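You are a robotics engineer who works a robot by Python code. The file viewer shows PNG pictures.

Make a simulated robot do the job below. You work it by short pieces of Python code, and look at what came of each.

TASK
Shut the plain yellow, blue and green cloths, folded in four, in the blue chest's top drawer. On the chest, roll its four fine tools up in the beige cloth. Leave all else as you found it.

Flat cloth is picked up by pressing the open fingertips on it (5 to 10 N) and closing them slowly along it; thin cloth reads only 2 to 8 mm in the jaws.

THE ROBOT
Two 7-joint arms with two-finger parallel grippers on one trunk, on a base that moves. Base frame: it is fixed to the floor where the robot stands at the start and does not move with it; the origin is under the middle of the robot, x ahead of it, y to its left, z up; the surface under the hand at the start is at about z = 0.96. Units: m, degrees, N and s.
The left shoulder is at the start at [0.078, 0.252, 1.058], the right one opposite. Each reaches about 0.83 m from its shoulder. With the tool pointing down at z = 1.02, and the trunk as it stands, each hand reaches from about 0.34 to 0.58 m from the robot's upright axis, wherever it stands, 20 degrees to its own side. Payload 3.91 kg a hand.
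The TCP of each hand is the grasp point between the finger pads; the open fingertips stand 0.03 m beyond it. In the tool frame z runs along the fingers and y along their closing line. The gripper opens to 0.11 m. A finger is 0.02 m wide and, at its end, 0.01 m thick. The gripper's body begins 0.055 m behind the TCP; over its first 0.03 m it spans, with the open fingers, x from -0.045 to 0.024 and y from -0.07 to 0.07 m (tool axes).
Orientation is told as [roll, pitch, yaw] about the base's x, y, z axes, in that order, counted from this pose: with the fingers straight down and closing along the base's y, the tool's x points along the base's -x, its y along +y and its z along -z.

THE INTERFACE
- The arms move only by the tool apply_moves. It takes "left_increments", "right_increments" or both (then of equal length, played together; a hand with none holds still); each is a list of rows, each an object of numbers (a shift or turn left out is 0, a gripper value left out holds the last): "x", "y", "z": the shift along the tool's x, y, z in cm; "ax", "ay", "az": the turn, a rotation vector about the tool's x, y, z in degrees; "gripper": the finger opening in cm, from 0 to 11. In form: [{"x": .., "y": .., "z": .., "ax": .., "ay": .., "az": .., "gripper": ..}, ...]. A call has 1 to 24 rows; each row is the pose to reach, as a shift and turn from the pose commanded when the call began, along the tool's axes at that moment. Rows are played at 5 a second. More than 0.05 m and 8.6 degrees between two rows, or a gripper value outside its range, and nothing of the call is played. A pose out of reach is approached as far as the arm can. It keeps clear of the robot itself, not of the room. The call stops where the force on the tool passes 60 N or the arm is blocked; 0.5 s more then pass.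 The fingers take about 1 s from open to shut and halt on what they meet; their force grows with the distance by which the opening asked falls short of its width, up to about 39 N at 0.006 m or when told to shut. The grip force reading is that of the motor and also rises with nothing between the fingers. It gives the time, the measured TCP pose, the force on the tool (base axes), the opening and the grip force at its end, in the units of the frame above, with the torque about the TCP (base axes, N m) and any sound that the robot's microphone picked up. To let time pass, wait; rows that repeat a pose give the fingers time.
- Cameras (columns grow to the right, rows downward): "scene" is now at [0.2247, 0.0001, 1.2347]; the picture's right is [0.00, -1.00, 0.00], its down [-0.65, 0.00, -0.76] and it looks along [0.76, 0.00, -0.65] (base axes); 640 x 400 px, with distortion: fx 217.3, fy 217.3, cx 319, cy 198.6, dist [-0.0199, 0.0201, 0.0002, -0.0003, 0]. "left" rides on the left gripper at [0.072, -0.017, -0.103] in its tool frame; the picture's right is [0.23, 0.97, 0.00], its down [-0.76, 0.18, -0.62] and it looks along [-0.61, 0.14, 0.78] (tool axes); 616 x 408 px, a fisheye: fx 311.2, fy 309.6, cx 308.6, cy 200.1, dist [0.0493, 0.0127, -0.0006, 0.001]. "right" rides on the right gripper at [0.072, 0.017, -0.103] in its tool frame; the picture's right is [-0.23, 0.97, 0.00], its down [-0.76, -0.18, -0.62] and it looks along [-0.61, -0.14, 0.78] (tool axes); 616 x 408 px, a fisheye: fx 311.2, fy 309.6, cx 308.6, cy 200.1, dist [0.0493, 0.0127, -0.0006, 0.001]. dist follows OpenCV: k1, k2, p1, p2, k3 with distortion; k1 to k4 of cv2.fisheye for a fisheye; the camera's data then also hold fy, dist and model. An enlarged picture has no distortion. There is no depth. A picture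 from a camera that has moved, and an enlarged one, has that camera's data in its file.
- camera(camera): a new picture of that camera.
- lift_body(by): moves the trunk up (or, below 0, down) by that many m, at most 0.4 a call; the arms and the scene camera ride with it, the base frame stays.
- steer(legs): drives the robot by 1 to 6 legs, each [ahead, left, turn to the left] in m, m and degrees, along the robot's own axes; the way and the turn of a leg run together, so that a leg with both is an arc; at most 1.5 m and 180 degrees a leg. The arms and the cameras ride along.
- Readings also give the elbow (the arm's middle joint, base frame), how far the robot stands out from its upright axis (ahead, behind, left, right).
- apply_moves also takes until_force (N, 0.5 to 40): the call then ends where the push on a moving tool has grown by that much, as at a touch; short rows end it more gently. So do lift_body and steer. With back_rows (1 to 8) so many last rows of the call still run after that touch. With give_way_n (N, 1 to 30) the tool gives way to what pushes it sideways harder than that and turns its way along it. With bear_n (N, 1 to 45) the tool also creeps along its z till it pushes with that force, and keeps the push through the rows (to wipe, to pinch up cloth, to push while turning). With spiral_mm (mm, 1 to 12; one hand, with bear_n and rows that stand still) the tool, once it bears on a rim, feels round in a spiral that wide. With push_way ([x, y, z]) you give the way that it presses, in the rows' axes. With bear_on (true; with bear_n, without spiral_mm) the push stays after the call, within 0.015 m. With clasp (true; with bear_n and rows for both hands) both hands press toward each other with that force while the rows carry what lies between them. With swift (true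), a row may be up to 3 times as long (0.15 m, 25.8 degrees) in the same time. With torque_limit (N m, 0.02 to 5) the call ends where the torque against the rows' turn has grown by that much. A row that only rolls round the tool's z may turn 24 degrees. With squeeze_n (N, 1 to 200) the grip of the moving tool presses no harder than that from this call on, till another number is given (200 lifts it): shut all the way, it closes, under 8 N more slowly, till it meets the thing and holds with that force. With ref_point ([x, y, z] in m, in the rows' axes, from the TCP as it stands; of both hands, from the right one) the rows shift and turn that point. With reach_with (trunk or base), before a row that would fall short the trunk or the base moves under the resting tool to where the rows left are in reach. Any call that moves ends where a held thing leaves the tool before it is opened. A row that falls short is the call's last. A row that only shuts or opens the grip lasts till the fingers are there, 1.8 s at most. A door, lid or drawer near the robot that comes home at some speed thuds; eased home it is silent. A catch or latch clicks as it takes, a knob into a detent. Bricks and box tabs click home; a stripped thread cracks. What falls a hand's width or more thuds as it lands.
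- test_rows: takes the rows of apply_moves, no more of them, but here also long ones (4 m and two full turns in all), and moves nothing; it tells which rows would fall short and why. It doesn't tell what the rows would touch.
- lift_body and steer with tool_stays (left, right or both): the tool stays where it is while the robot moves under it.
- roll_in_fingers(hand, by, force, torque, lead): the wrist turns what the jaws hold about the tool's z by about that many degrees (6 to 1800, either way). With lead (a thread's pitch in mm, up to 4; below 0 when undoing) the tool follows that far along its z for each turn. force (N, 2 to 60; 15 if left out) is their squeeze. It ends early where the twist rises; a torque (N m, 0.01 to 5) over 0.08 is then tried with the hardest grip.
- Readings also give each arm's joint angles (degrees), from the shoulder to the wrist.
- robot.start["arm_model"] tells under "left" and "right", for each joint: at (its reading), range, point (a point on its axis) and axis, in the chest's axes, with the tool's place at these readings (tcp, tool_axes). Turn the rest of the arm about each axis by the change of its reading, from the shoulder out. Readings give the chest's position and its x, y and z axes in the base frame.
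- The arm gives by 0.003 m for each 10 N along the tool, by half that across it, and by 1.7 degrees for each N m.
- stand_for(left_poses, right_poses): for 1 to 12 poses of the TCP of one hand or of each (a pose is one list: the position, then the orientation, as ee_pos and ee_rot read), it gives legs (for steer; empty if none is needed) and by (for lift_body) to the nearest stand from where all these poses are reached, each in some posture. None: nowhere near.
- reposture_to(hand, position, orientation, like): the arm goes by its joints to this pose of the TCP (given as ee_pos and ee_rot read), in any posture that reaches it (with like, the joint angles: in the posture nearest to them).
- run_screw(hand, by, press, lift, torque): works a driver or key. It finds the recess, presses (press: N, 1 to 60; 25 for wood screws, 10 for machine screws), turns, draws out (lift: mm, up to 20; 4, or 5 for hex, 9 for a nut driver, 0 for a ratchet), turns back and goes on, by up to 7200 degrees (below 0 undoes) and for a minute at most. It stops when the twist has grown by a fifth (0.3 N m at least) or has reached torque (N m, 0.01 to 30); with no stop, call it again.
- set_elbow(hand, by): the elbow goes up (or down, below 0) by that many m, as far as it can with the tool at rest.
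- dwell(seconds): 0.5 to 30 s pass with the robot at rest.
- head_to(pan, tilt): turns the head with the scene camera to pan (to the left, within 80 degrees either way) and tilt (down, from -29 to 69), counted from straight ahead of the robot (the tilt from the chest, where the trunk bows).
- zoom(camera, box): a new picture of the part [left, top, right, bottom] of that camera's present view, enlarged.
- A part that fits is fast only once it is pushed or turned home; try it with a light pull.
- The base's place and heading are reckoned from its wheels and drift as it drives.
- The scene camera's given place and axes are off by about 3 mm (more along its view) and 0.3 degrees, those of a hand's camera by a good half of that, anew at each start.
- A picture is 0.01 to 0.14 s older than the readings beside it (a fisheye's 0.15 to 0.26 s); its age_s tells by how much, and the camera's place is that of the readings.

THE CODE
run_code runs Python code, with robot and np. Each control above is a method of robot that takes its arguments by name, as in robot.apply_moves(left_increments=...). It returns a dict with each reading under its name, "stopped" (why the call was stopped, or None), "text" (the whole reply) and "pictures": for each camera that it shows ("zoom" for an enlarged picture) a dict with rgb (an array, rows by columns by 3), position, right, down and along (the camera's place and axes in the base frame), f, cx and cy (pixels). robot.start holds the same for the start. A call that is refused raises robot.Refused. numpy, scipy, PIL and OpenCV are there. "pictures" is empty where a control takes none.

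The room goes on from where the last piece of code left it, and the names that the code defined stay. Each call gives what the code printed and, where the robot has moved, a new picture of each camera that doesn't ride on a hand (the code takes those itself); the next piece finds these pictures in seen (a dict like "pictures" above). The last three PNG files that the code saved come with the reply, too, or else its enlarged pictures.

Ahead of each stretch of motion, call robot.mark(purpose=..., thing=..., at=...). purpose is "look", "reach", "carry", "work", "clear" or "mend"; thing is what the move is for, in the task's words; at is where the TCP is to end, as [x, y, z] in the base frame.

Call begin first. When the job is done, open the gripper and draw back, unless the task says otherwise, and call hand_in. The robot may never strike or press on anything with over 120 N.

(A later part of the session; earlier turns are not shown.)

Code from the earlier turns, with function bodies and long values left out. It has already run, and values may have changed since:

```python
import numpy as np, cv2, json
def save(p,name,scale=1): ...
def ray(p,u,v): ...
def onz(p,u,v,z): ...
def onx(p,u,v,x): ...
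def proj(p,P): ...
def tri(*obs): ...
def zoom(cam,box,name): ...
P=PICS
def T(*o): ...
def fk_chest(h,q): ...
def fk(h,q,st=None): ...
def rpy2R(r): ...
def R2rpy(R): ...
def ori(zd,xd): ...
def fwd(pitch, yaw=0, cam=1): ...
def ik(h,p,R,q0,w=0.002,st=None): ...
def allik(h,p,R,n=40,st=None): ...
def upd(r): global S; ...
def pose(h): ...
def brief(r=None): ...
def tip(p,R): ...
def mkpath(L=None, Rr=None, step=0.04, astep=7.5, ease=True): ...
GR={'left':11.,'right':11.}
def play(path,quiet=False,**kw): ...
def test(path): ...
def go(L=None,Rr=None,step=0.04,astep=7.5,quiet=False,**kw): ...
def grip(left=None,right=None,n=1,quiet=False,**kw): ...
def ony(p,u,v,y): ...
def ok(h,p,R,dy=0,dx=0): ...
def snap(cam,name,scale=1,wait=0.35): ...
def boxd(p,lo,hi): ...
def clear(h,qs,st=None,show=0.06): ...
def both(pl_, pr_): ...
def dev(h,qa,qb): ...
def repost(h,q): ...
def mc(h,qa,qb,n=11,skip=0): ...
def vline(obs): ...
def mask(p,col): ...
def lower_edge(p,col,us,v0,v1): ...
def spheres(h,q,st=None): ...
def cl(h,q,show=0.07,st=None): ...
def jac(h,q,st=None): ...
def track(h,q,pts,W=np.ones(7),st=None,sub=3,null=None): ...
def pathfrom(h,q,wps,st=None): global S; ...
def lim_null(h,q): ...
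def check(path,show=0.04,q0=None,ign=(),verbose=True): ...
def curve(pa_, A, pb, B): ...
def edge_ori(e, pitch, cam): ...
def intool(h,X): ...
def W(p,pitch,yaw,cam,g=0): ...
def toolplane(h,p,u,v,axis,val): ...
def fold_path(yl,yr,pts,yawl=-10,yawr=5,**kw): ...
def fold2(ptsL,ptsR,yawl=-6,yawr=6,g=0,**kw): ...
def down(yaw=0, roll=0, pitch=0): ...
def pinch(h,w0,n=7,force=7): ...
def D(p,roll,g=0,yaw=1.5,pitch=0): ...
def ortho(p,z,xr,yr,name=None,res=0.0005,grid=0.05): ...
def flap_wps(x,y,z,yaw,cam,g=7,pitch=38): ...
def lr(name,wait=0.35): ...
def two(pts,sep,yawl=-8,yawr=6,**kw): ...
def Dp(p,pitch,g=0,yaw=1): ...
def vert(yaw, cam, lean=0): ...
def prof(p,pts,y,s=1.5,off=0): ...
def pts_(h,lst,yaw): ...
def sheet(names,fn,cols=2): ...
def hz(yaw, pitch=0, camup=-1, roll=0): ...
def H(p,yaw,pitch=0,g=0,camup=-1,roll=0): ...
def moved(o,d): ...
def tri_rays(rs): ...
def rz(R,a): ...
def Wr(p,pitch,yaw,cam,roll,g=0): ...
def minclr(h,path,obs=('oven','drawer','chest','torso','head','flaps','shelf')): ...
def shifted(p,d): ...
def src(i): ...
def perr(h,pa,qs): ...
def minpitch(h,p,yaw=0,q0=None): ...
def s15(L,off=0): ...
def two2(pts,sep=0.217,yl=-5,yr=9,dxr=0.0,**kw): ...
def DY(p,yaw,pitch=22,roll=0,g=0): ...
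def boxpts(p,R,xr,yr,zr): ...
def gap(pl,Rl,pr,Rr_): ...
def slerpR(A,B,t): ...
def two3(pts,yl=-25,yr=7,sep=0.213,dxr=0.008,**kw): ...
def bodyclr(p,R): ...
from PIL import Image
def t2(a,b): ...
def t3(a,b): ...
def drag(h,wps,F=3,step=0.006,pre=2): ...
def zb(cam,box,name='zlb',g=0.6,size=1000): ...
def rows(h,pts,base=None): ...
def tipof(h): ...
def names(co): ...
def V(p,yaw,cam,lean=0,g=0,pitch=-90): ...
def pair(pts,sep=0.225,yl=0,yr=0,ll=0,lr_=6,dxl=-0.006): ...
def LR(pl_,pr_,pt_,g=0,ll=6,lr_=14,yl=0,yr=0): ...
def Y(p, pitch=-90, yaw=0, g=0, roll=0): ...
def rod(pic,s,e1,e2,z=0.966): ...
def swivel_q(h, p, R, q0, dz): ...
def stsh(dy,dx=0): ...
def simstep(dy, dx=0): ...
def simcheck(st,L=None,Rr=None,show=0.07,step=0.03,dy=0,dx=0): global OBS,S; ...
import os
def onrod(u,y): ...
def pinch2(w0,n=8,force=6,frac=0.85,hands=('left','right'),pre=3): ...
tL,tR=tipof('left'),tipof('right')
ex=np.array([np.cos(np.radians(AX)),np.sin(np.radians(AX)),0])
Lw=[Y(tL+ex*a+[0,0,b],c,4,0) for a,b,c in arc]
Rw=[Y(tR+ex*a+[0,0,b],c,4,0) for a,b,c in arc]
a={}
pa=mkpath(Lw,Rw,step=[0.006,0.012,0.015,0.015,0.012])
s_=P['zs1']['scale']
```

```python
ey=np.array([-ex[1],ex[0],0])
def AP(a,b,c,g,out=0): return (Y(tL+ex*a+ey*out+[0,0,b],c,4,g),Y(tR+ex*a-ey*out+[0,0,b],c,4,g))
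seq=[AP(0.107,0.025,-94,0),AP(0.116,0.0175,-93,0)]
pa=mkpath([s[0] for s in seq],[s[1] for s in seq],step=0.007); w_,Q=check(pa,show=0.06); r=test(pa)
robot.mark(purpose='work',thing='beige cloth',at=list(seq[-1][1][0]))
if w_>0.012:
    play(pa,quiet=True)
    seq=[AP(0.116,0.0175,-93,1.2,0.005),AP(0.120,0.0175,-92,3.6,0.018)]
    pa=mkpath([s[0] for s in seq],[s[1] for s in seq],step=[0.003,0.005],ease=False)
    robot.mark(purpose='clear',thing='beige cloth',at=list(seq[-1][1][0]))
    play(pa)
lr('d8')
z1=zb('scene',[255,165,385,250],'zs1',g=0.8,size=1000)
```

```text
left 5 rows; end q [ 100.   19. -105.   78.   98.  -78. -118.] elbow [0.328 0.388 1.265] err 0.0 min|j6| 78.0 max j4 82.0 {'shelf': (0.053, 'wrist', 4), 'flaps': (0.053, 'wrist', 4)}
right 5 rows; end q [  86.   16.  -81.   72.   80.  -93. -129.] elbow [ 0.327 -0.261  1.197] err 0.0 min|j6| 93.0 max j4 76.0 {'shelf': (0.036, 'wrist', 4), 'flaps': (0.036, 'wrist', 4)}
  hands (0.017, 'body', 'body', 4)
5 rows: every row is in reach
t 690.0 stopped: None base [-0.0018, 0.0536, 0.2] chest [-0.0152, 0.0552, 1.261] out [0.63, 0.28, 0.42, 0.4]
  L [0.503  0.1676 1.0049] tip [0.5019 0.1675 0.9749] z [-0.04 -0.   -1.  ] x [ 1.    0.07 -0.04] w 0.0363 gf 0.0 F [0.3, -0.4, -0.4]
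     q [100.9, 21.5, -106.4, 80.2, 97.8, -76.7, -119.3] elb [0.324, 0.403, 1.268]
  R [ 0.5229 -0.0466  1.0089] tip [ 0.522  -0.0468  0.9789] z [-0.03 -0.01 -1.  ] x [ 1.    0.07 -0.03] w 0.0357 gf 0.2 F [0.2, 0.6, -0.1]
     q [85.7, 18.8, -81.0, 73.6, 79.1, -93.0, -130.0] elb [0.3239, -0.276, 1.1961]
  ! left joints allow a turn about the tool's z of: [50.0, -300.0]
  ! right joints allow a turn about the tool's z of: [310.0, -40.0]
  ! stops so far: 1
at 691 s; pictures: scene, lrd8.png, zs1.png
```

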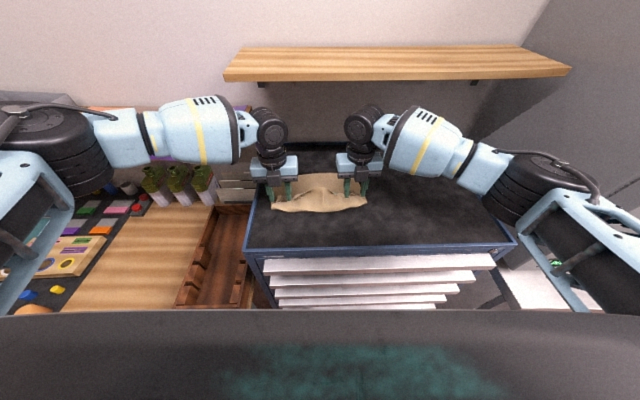

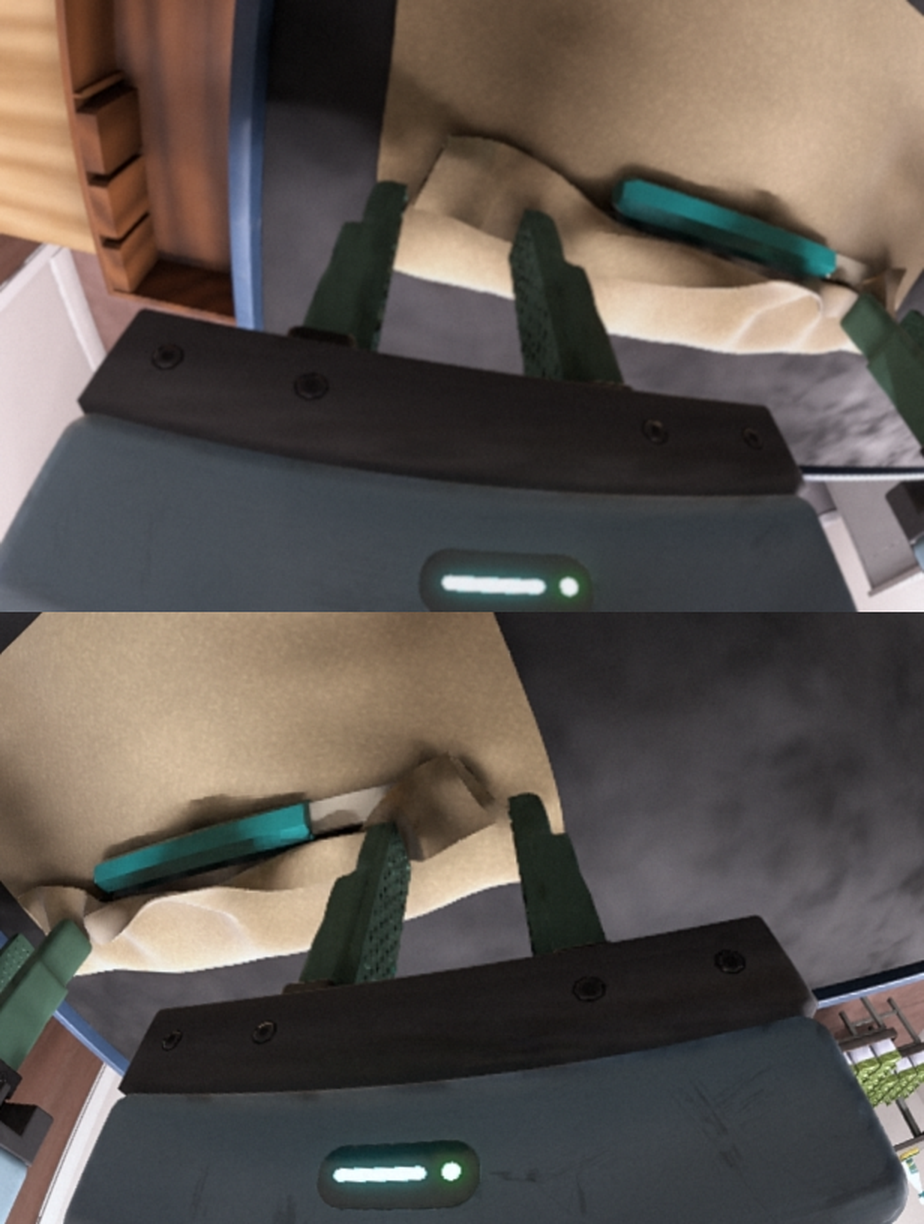

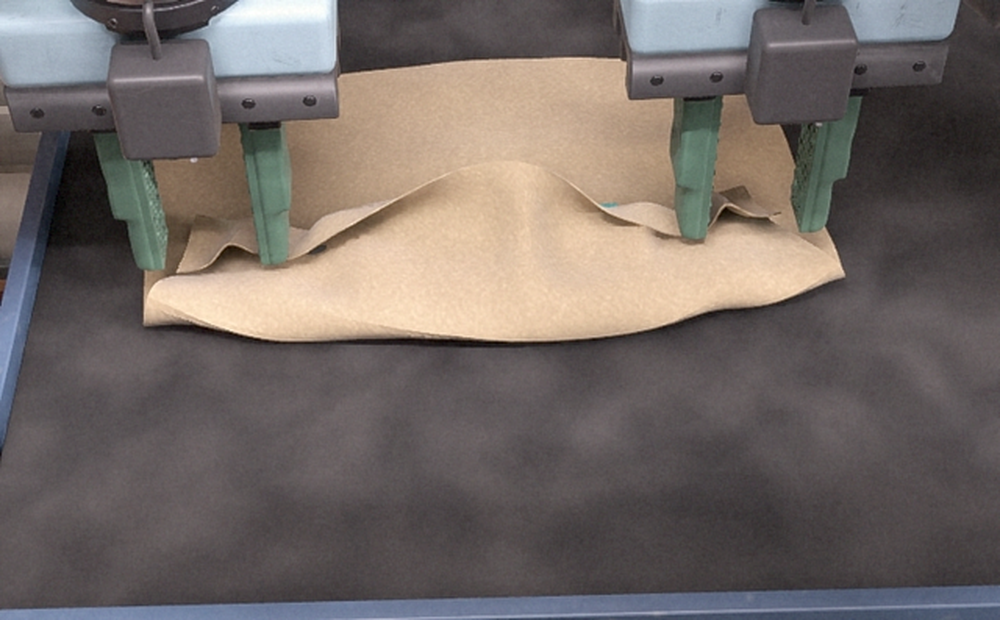

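```python
print('teal (L)',onz(P['ld8'],620/1.5,197/1.5,0.965).round(4),onz(P['ld8'],830/1.5,262/1.5,0.965).round(4))
print('teal (R)',onz(P['rd8'],99/1.5,(878-612)/1.5,0.967).round(4),onz(P['rd8'],309/1.5,(822-612)/1.5,0.967).round(4))
s_=P['zs1']['scale']
print('fold',[onz(P['zs1'],u/s_,v/s_,0.962).round(3).tolist() for u,v in[(146,324),(280,341),(400,340),(560,342),(700,315),(843,277)]])
print('edge mid',T(('zs1',505,160,s_),('rd8',195,889-612,1.5)),T(('zs1',505,160,s_),('ld8',785,281,1.5)))
zl=zb('left',[230,60,616,260],'zl1',g=0.6,size=1000)
zr=zb('right',[0,60,400,260],'zr1',g=0.6,size=1000)
```

```text
teal (L) [0.5231 0.1176 0.965 ] [0.5311 0.0088 0.965 ]
teal (R) [0.5271 0.1169 0.967 ] [0.5305 0.0074 0.967 ]
fold [[0.48, 0.191, 0.962], [0.472, 0.138, 0.962], [0.472, 0.092, 0.962], [0.471, 0.03, 0.962], [0.485, -0.025, 0.962], [0.505, -0.084, 0.962]]
edge mid (array([0.531 , 0.0479, 0.9973]), [0.005, 0.005]) (array([0.5302, 0.0554, 0.9966]), [0.0054, 0.0054])
at 691 s; pictures: zl1.png, zr1.png
```

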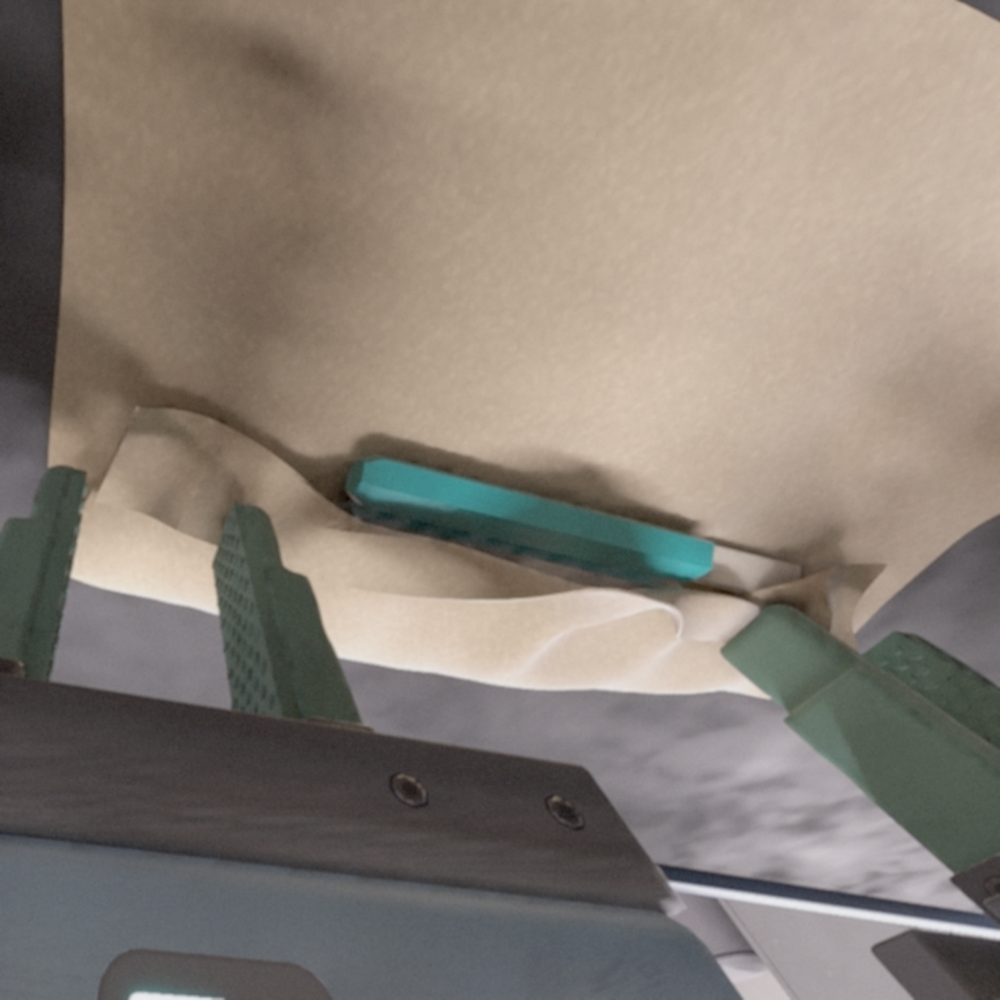

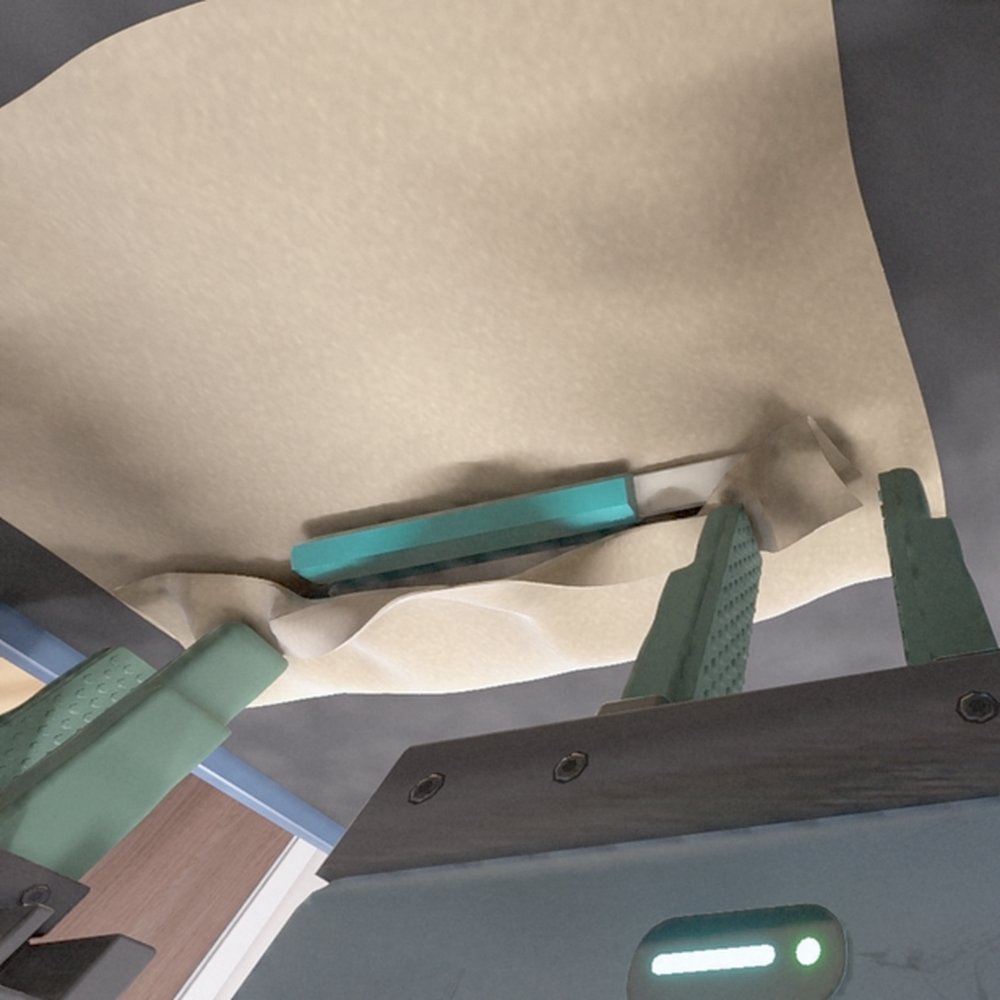

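```python
seq=[AP(0.138,0.0165,-86,3.6,0.018),AP(0.158,0.013,-80,3.6,0.020),AP(0.178,0.011,-74,3.6,0.024),AP(0.195,0.024,-68,4.0,0.028)]
pa=mkpath([s[0] for s in seq],[s[1] for s in seq],step=0.009,astep=4); w_,Q=check(pa,show=0.07); r=test(pa)
robot.mark(purpose='work',thing='beige cloth',at=list(seq[-1][1][0]))
if w_>0.012: play(pa)
lr('d9')
z1=zb('scene',[255,165,385,250],'zs1',g=0.8,size=1000)
```

```text
left 9 rows; end q [ 103.   23. -111.   85.   75.  -63. -108.] elbow [0.32  0.414 1.28 ] err 0.0 min|j6| 63.0 max j4 85.0 {'shelf': (0.055, 'wrist', 0), 'flaps': (0.055, 'wrist', 0), 'chest': (0.066, 'body', 5), 'shelfL': (0.043, 'body', 8)}
right 9 rows; end q [  86.   22.  -83.   78.   61.  -76. -126.] elbow [ 0.318 -0.294  1.196] err 0.0 min|j6| 76.0 max j4 78.0 {'shelf': (0.037, 'wrist', 0), 'flaps': (0.037, 'wrist', 0)}
  hands (0.053, 'body', 'body', 1)
9 rows: every row is in reach
t 692.9 stopped: None base [-0.0018, 0.0536, 0.2] chest [-0.015, 0.0551, 1.2609] out [0.64, 0.28, 0.44, 0.42]
  L [0.564  0.1814 1.0103] tip [0.5753 0.1821 0.9825] z [ 0.38  0.02 -0.93] x [0.92 0.07 0.38] w 0.0391 gf 0.1 F [0.3, -1.1, 0.1]
     q [103.6, 23.5, -111.6, 85.7, 75.1, -63.0, -107.3] elb [0.3201, 0.415, 1.2801]
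  R [ 0.5867 -0.0517  1.0137] tip [ 0.5979 -0.0508  0.9859] z [ 0.37  0.03 -0.93] x [0.93 0.06 0.37] w 0.0387 gf 0.0 F [1.1, -0.2, -0.8]
     q [86.1, 22.3, -83.8, 78.5, 61.8, -76.0, -126.1] elb [0.3191, -0.2951, 1.198]
  ! left joints allow a turn about the tool's z of: [60.0, -340.0]
  ! right joints allow a turn about the tool's z of: [340.0, -50.0]
  ! stops so far: 1
at 693 s; pictures: scene, lrd9.png, zs1.png
```

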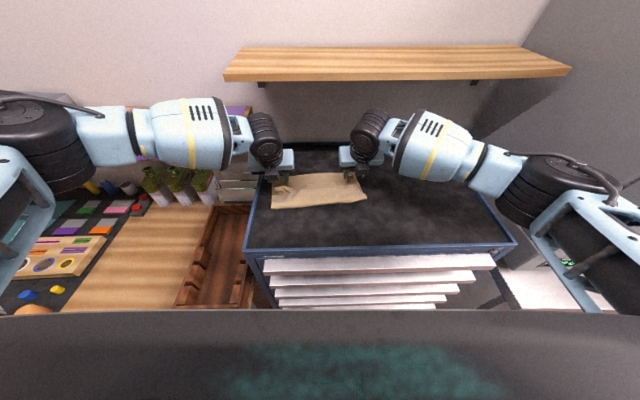

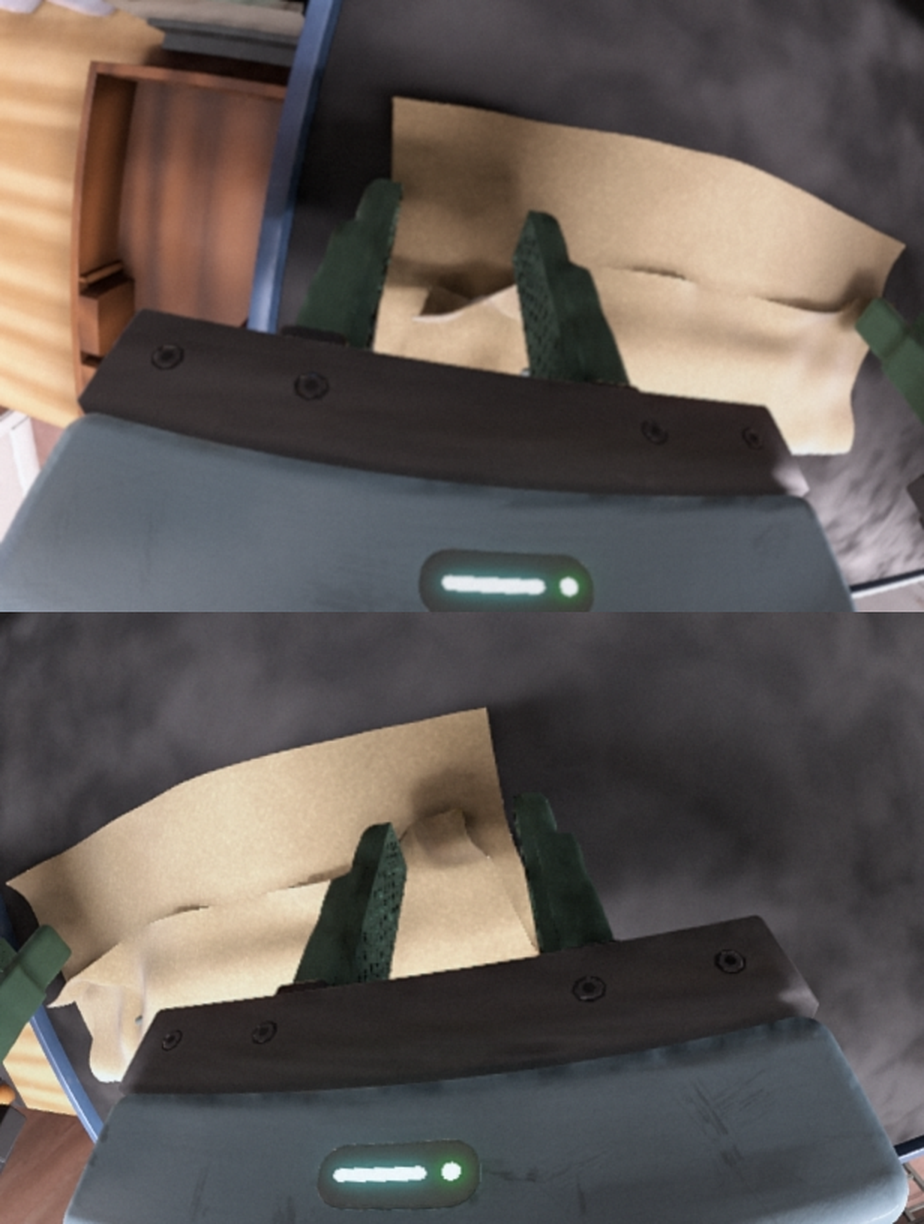

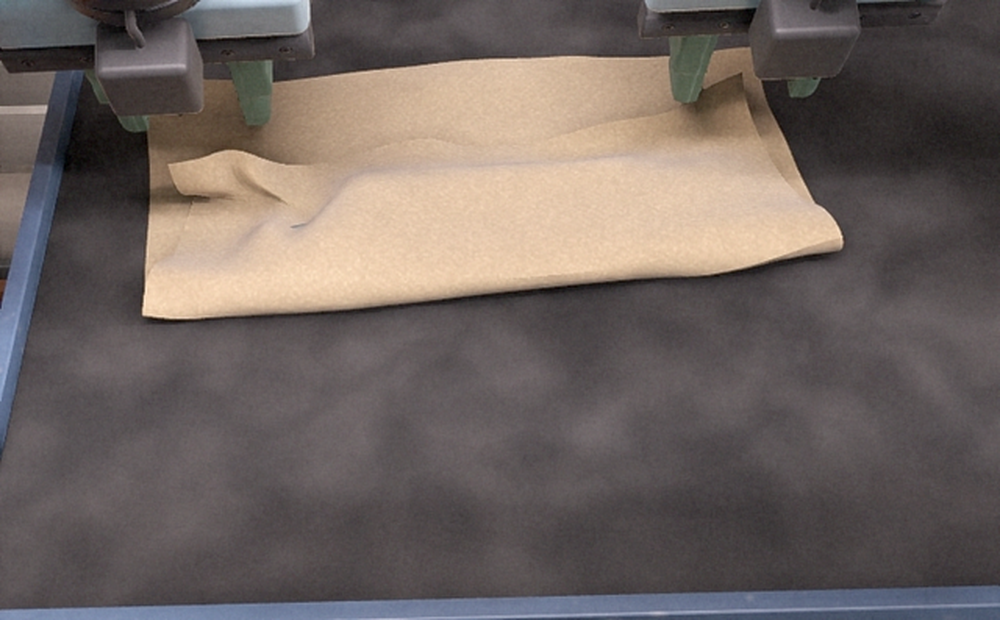

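```python
ortho(P['zs1'],0.960,(0.45,0.68),(-0.11,0.24),'oa',0.00032,0.02)
ortho(P['zs1'],0.974,(0.45,0.68),(-0.11,0.24),'ob',0.00032,0.02)
ortho(P['ld9'],0.960,(0.50,0.68),(-0.11,0.24),'oc',0.00032,0.02)
ortho(P['rd9'],0.962,(0.50,0.68),(-0.11,0.24),'od',0.00032,0.02)
ims=[np.array(Image.open(n+'.png')) for n in('oc','od')]
for n in('oc','od'): os.remove(n+'.png')
Image.fromarray(np.vstack(ims)).save('ocd.png')
```

```text
at 693 s; pictures: oa.png, ob.png, ocd.png
```

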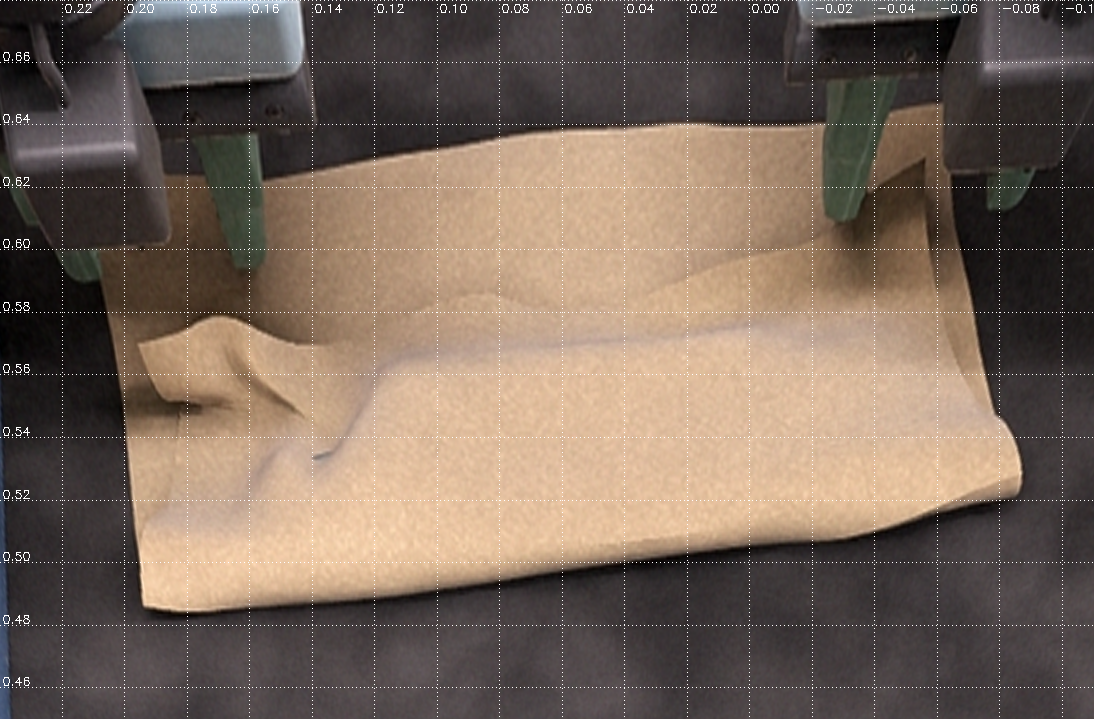

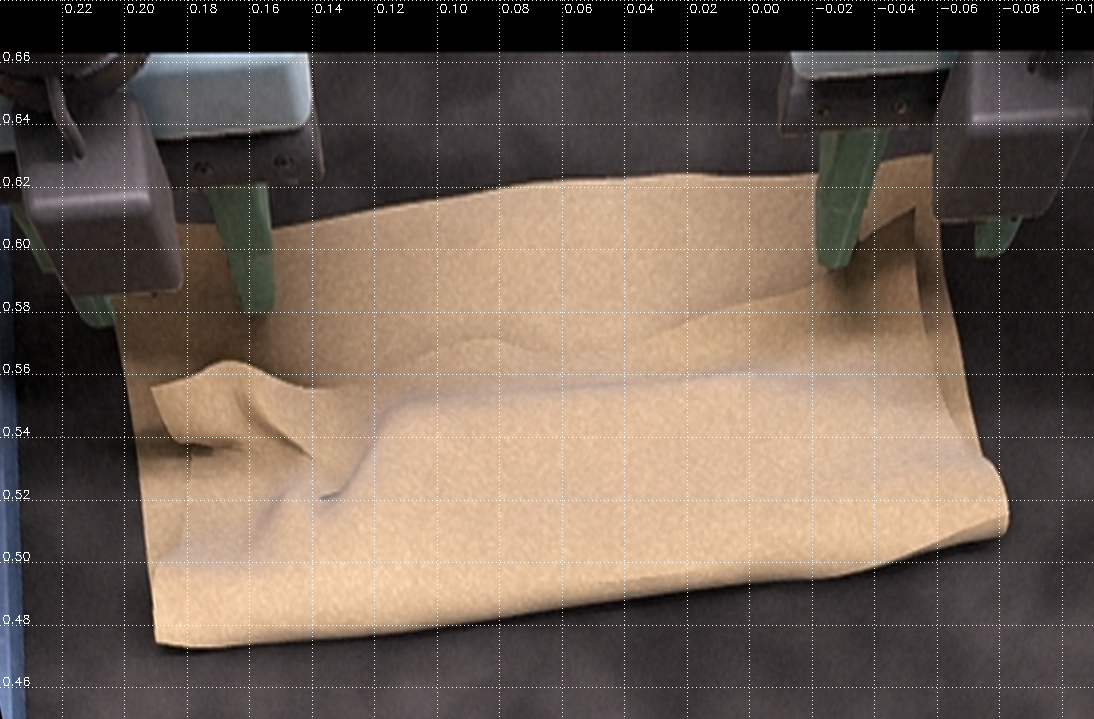

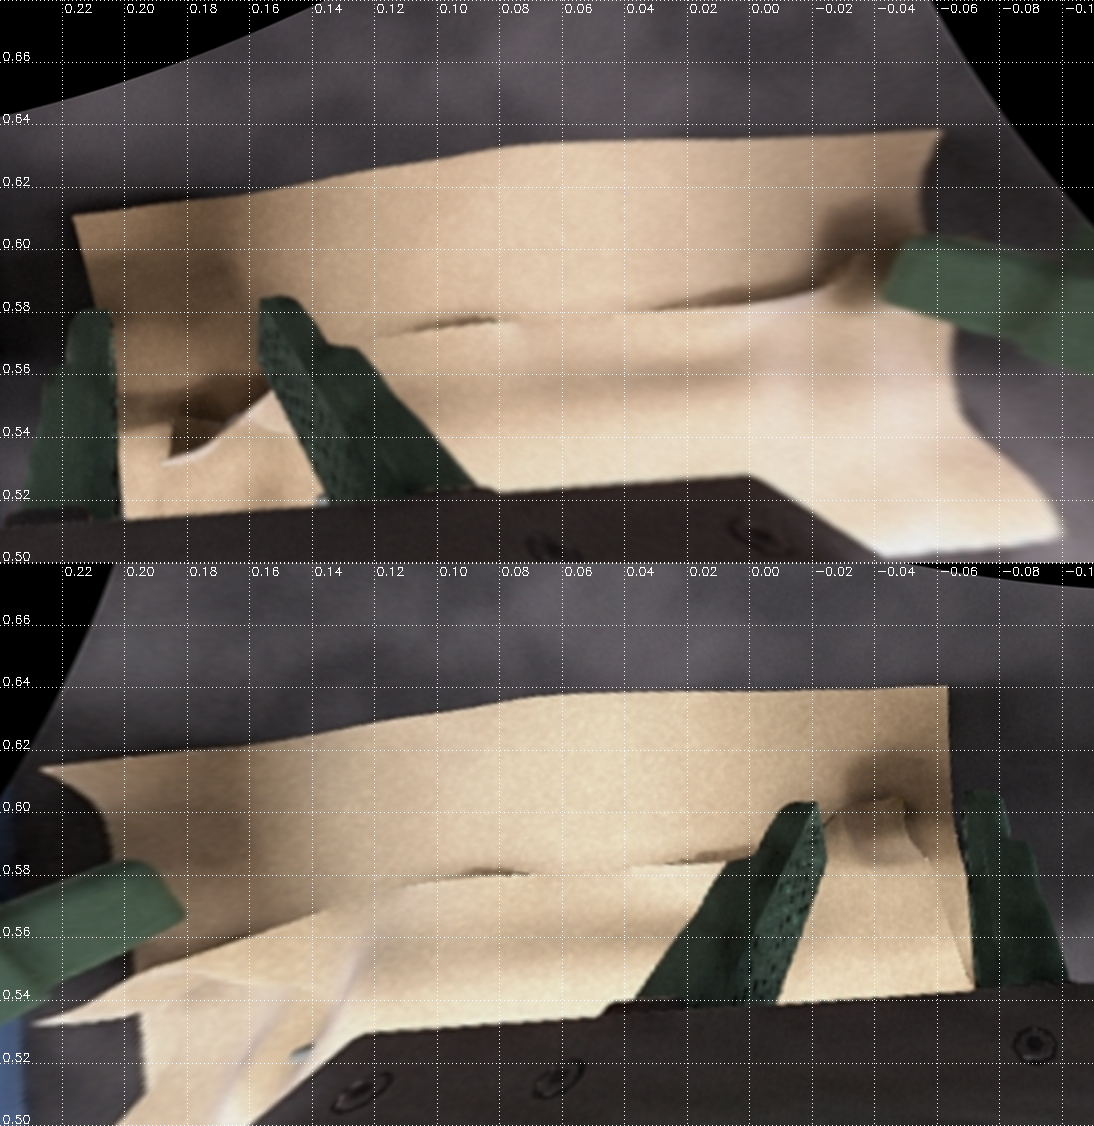

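```python
SK=6.0
def pk(x0,y,z): return np.array([x0-(y-0.06)*np.tan(np.radians(SK)),y,z])
eyk=np.array([-np.sin(np.radians(SK)),np.cos(np.radians(SK)),0]); exk=np.array([eyk[1],-eyk[0],0])
cL=pk(0.535,0.100,0)+eyk*0.055; cR=pk(0.539,0.015,0)-eyk*0.055
Lw=[Y([0.568,0.170,0.996],-74,5,7),Y([cL[0]+0.004,cL[1],0.994],-87,SK,10),Y([cL[0],cL[1],0.979],-90,SK,10)]
Rw=[Y([0.588,-0.046,0.999],-74,5,7),Y([cR[0]+0.004,cR[1],0.995],-87,SK,10),Y([cR[0],cR[1],0.982],-90,SK,10)]
pa=mkpath(Lw,Rw,step=[0.012,0.02,0.008],astep=5); w_,Q=check(pa,show=0.07); r=test(pa)
print([gap(a[0],a[1],b[0],b[1]) for a,b in zip(pa['left'],pa['right'])])
robot.mark(purpose='reach',thing='beige cloth',at=list(Rw[-1][0]))
if w_>0.008: play(pa)
lr('e1')
z1=zb('scene',[255,165,385,250],'zs1',g=0.8,size=1000)
```

```text
left 8 rows; end q [ 101.   18. -106.   75.   97.  -76. -119.] elbow [0.33  0.383 1.268] err 0.0 min|j6| 64.0 max j4 84.0 {'shelf': (0.037, 'wrist', 5), 'flaps': (0.037, 'wrist', 5), 'shelfL': (0.045, 'body', 0)}
right 8 rows; end q [  87.   15.  -82.   66.   79.  -91. -136.] elbow [ 0.329 -0.256  1.203] err 0.0 min|j6| 78.0 max j4 77.0 {'shelf': (0.015, 'wrist', 5), 'flaps': (0.015, 'wrist', 5)}
  hands (0.034, 'body', 'body', 7)
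8 rows: every row is in reach
[0.0891, 0.0796, 0.0706, 0.0617, 0.0564, 0.056, 0.056, 0.0561]
t 694.9 stopped: None base [-0.0017, 0.0536, 0.2] chest [-0.015, 0.0552, 1.261] out [0.65, 0.28, 0.4, 0.38]
  L [0.5257 0.154  1.0089] tip [0.5259 0.1541 0.9789] z [ 0.01  0.   -1.  ] x [0.99 0.11 0.01] w 0.1004 gf 0.0 F [0.5, -0.4, -0.4]
     q [101.0, 17.9, -106.5, 74.6, 97.1, -76.0, -118.5] elb [0.3301, 0.3821, 1.269]
  R [ 0.5497 -0.0401  1.0113] tip [ 0.5497 -0.0402  0.9813] z [-0. -0. -1.] x [ 0.99  0.1  -0.  ] w 0.0995 gf 0.1 F [0.2, 0.4, -0.8]
     q [86.9, 15.2, -81.3, 65.9, 78.1, -91.3, -136.1] elb [0.329, -0.255, 1.202]
  ! left joints allow a turn about the tool's z of: [50.0, -300.0]
  ! right joints allow a turn about the tool's z of: [320.0, -30.0]
  ! stops so far: 1
at 695 s; pictures: scene, lre1.png, zs1.png
```

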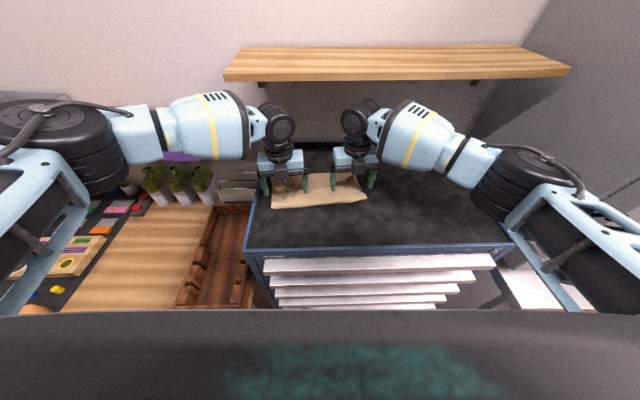

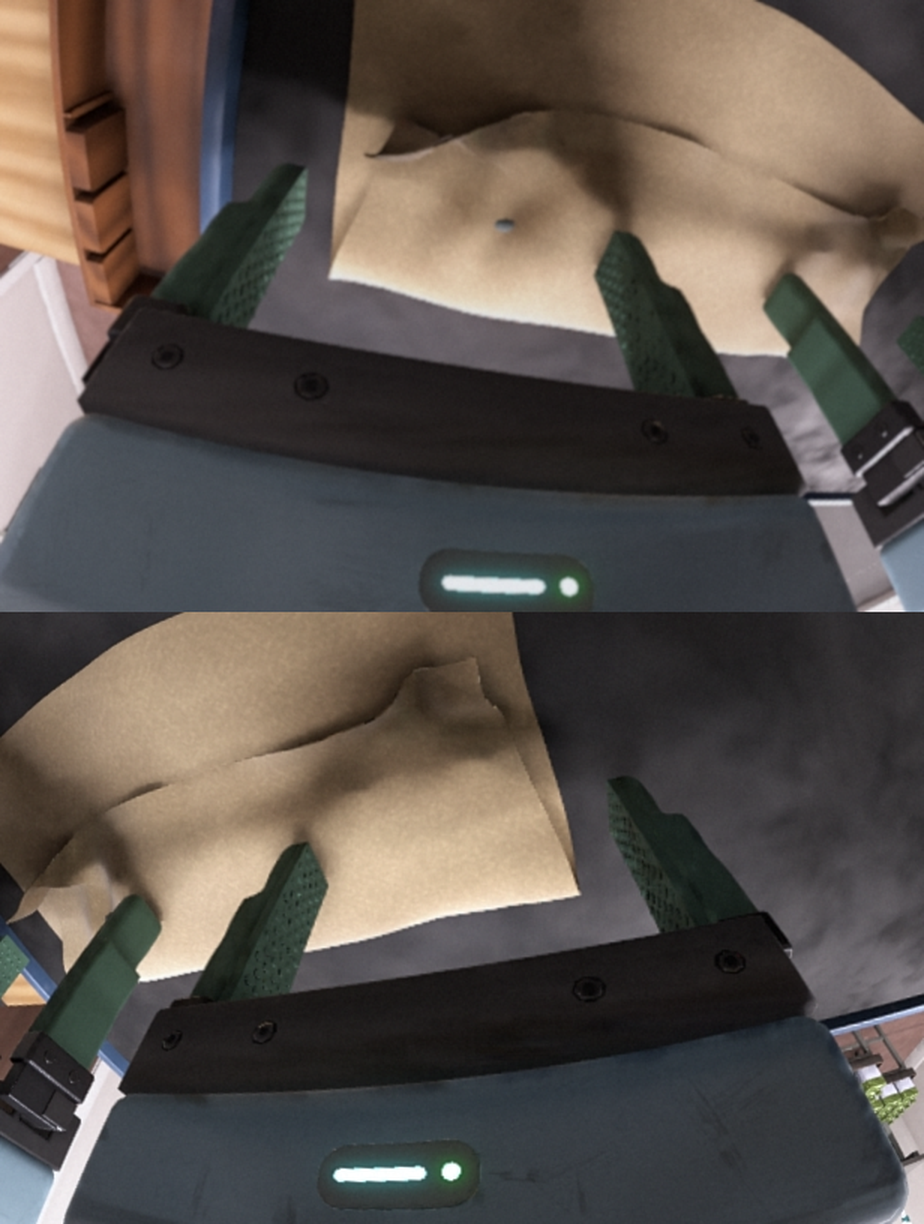

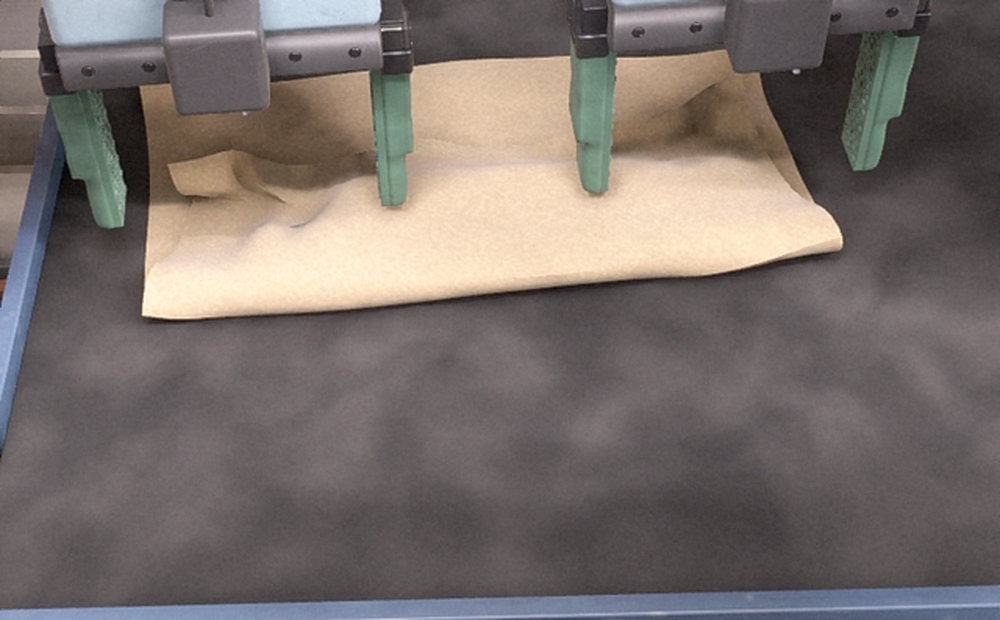

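```python
def stroke2(d,F=2.5,n=8,pre=3):
    a={}
    for h in d:
        p,R=pose(h); ts=np.r_[np.zeros(pre),np.cumsum(np.r_[0.6,np.ones(n-2),0.6])/(n-0.8)]
        a[h+'_increments']=rows(h,[(p+np.array(d[h])*t,R,GR[h]) for t in ts])
    R=pose(list(d)[0])[1]
    r=upd(robot.apply_moves(**a,bear_n=F,push_way=[float(v) for v in R.T@np.array([0,0,-1.])])); brief(); return r
robot.mark(purpose='work',thing='beige cloth',at=list(pose('right')[0]-exk*0.055))
stroke2({'left':-exk*0.050,'right':-exk*0.055})
lr('e2')
z1=zb('scene',[255,165,385,250],'zs1',g=0.8,size=1000)
```

```text
t 697.6 stopped: None base [-0.0018, 0.0536, 0.2] chest [-0.0155, 0.0552, 1.261] out [0.59, 0.28, 0.42, 0.42]
  L [0.4751 0.1496 1.0021] tip [0.4753 0.1495 0.9721] z [ 0.01 -0.   -1.  ] x [0.99 0.11 0.01] w 0.1004 gf 0.1 F [0.3, -0.7, 2.1]
     q [101.4, 22.3, -106.8, 88.7, 93.8, -74.4, -108.5] elb [0.323, 0.4071, 1.2708]
  R [ 0.495  -0.0457  1.0071] tip [ 0.495  -0.0456  0.9771] z [ 0.  0. -1.] x [0.99 0.1  0.  ] w 0.0995 gf 0.1 F [0.7, 0.2, 2.8]
     q [84.3, 22.7, -80.8, 83.9, 77.4, -92.4, -125.9] elb [0.316, -0.2978, 1.1899]
  ! left joints allow a turn about the tool's z of: [60.0, -280.0]
  ! right joints allow a turn about the tool's z of: [310.0, -40.0]
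  ! stops so far: 1
at 698 s; pictures: scene, lre2.png, zs1.png
```

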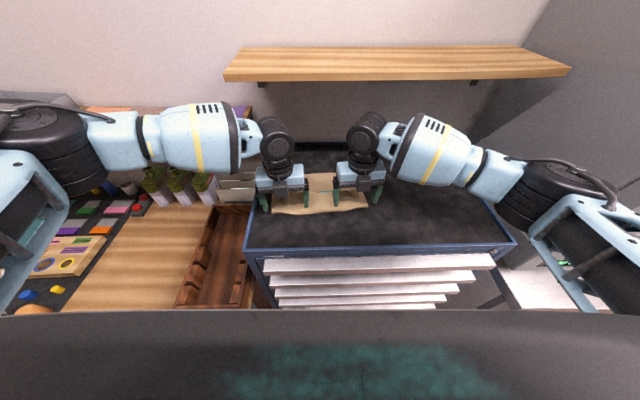

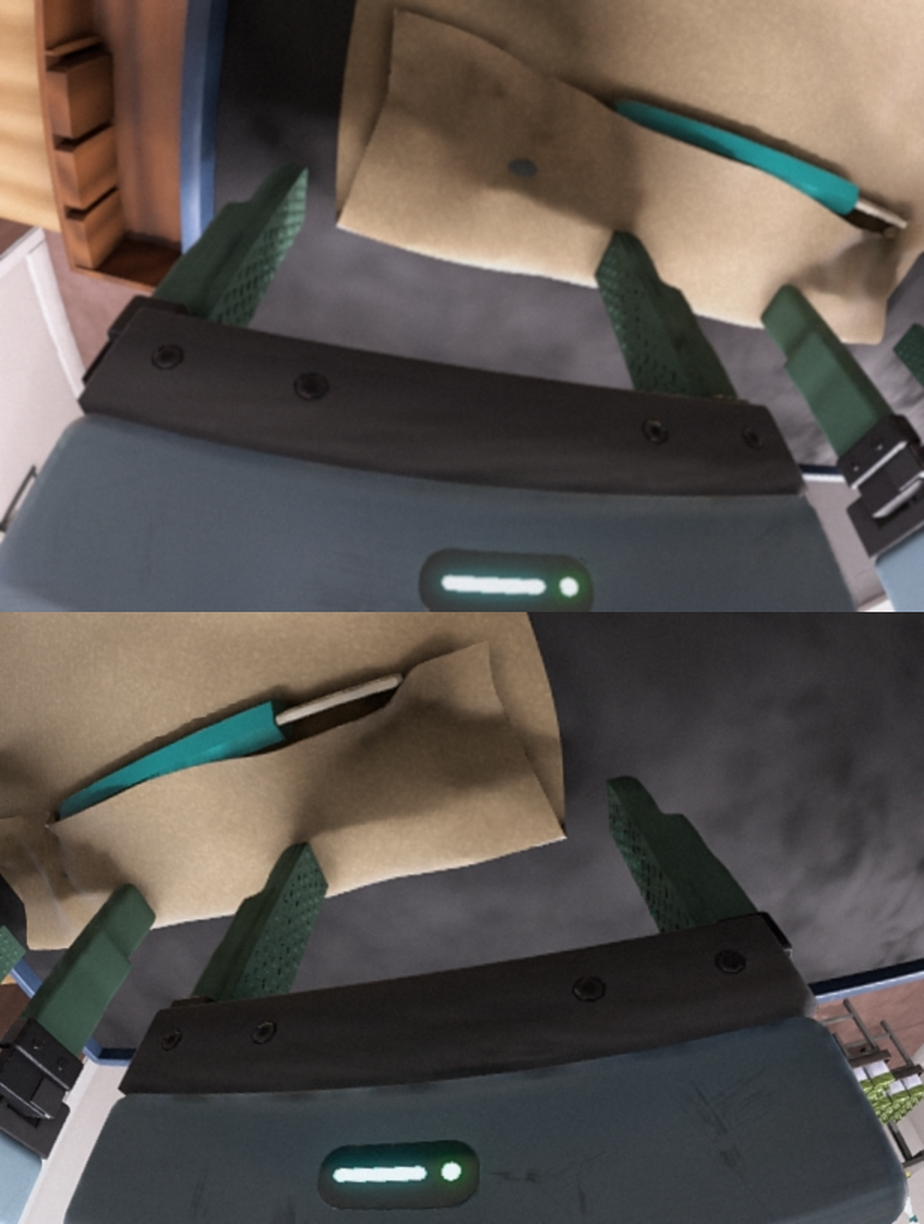

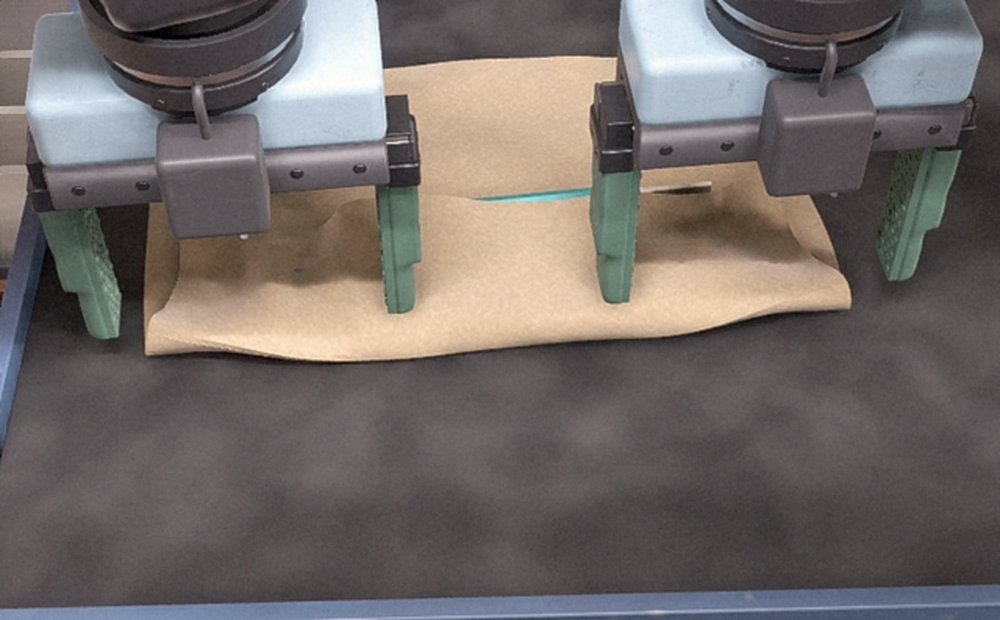

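```python
print('teal R far edge/ends',onz(P['re2'],276/1.5,(720-612)/1.5,0.967).round(4),onz(P['re2'],402/1.5,(680-612)/1.5,0.967).round(4))
print('teal L',onz(P['le2'],622/1.5,108/1.5,0.965).round(4),onz(P['le2'],853/1.5,198/1.5,0.965).round(4))
print('cone spot',T(('le2',521,167,1.5),('zs1',300,270,P['zs1']['scale'])))
ortho(P['zs1'],0.960,(0.43,0.66),(-0.11,0.24),'oa',0.00032,0.02)
ortho(P['le2'],0.972,(0.44,0.60),(-0.11,0.24),'oc',0.00032,0.02)
ortho(P['re2'],0.975,(0.44,0.60),(-0.11,0.24),'od',0.00032,0.02)
ims=[np.array(Image.open(n+'.png')) for n in('oc','od')]
for n in('oc','od'): os.remove(n+'.png')
Image.fromarray(np.vstack(ims)).save('ocd.png')
print('FL (L)',onz(P['ld9'],393/1.5,97/1.5,0.958).round(4),[onz(P['ld9'],u/1.5,v/1.5,0.958).round(4).tolist() for u,v in[(460,107),(520,117),(640,136)]],'side',onz(P['ld9'],394/1.5,170/1.5,0.958).round(4))
print('FR (R)',onz(P['rd9'],486/1.5,(708-612)/1.5,0.960).round(4),[onz(P['rd9'],u/1.5,(v-612)/1.5,0.960).round(4).tolist() for u,v in[(420,721),(350,736),(200,776)]],'side',onz(P['rd9'],500/1.5,(790-612)/1.5,0.960).round(4))
```

```text
teal R far edge/ends [0.5401 0.0083 0.967 ] [ 0.5449 -0.0339  0.967 ]
teal L [0.5273 0.1156 0.965 ] [0.54   0.0066 0.965 ]
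cone spot (array([0.4998, 0.1356, 0.9697]), [0.0032, 0.0032])
FL (L) [0.611  0.2169 0.958 ] [[0.6141, 0.1924, 0.958], [0.6172, 0.1701, 0.958], [0.6264, 0.1218, 0.958]] side [0.5851 0.2094 0.958 ]
FR (R) [ 0.6407 -0.0632  0.96  ] [[0.6397, -0.0383, 0.96], [0.6391, -0.0106, 0.96], [0.6378, 0.0603, 0.96]] side [ 0.6096 -0.0641  0.96  ]
at 698 s; pictures: oa.png, ocd.png
```

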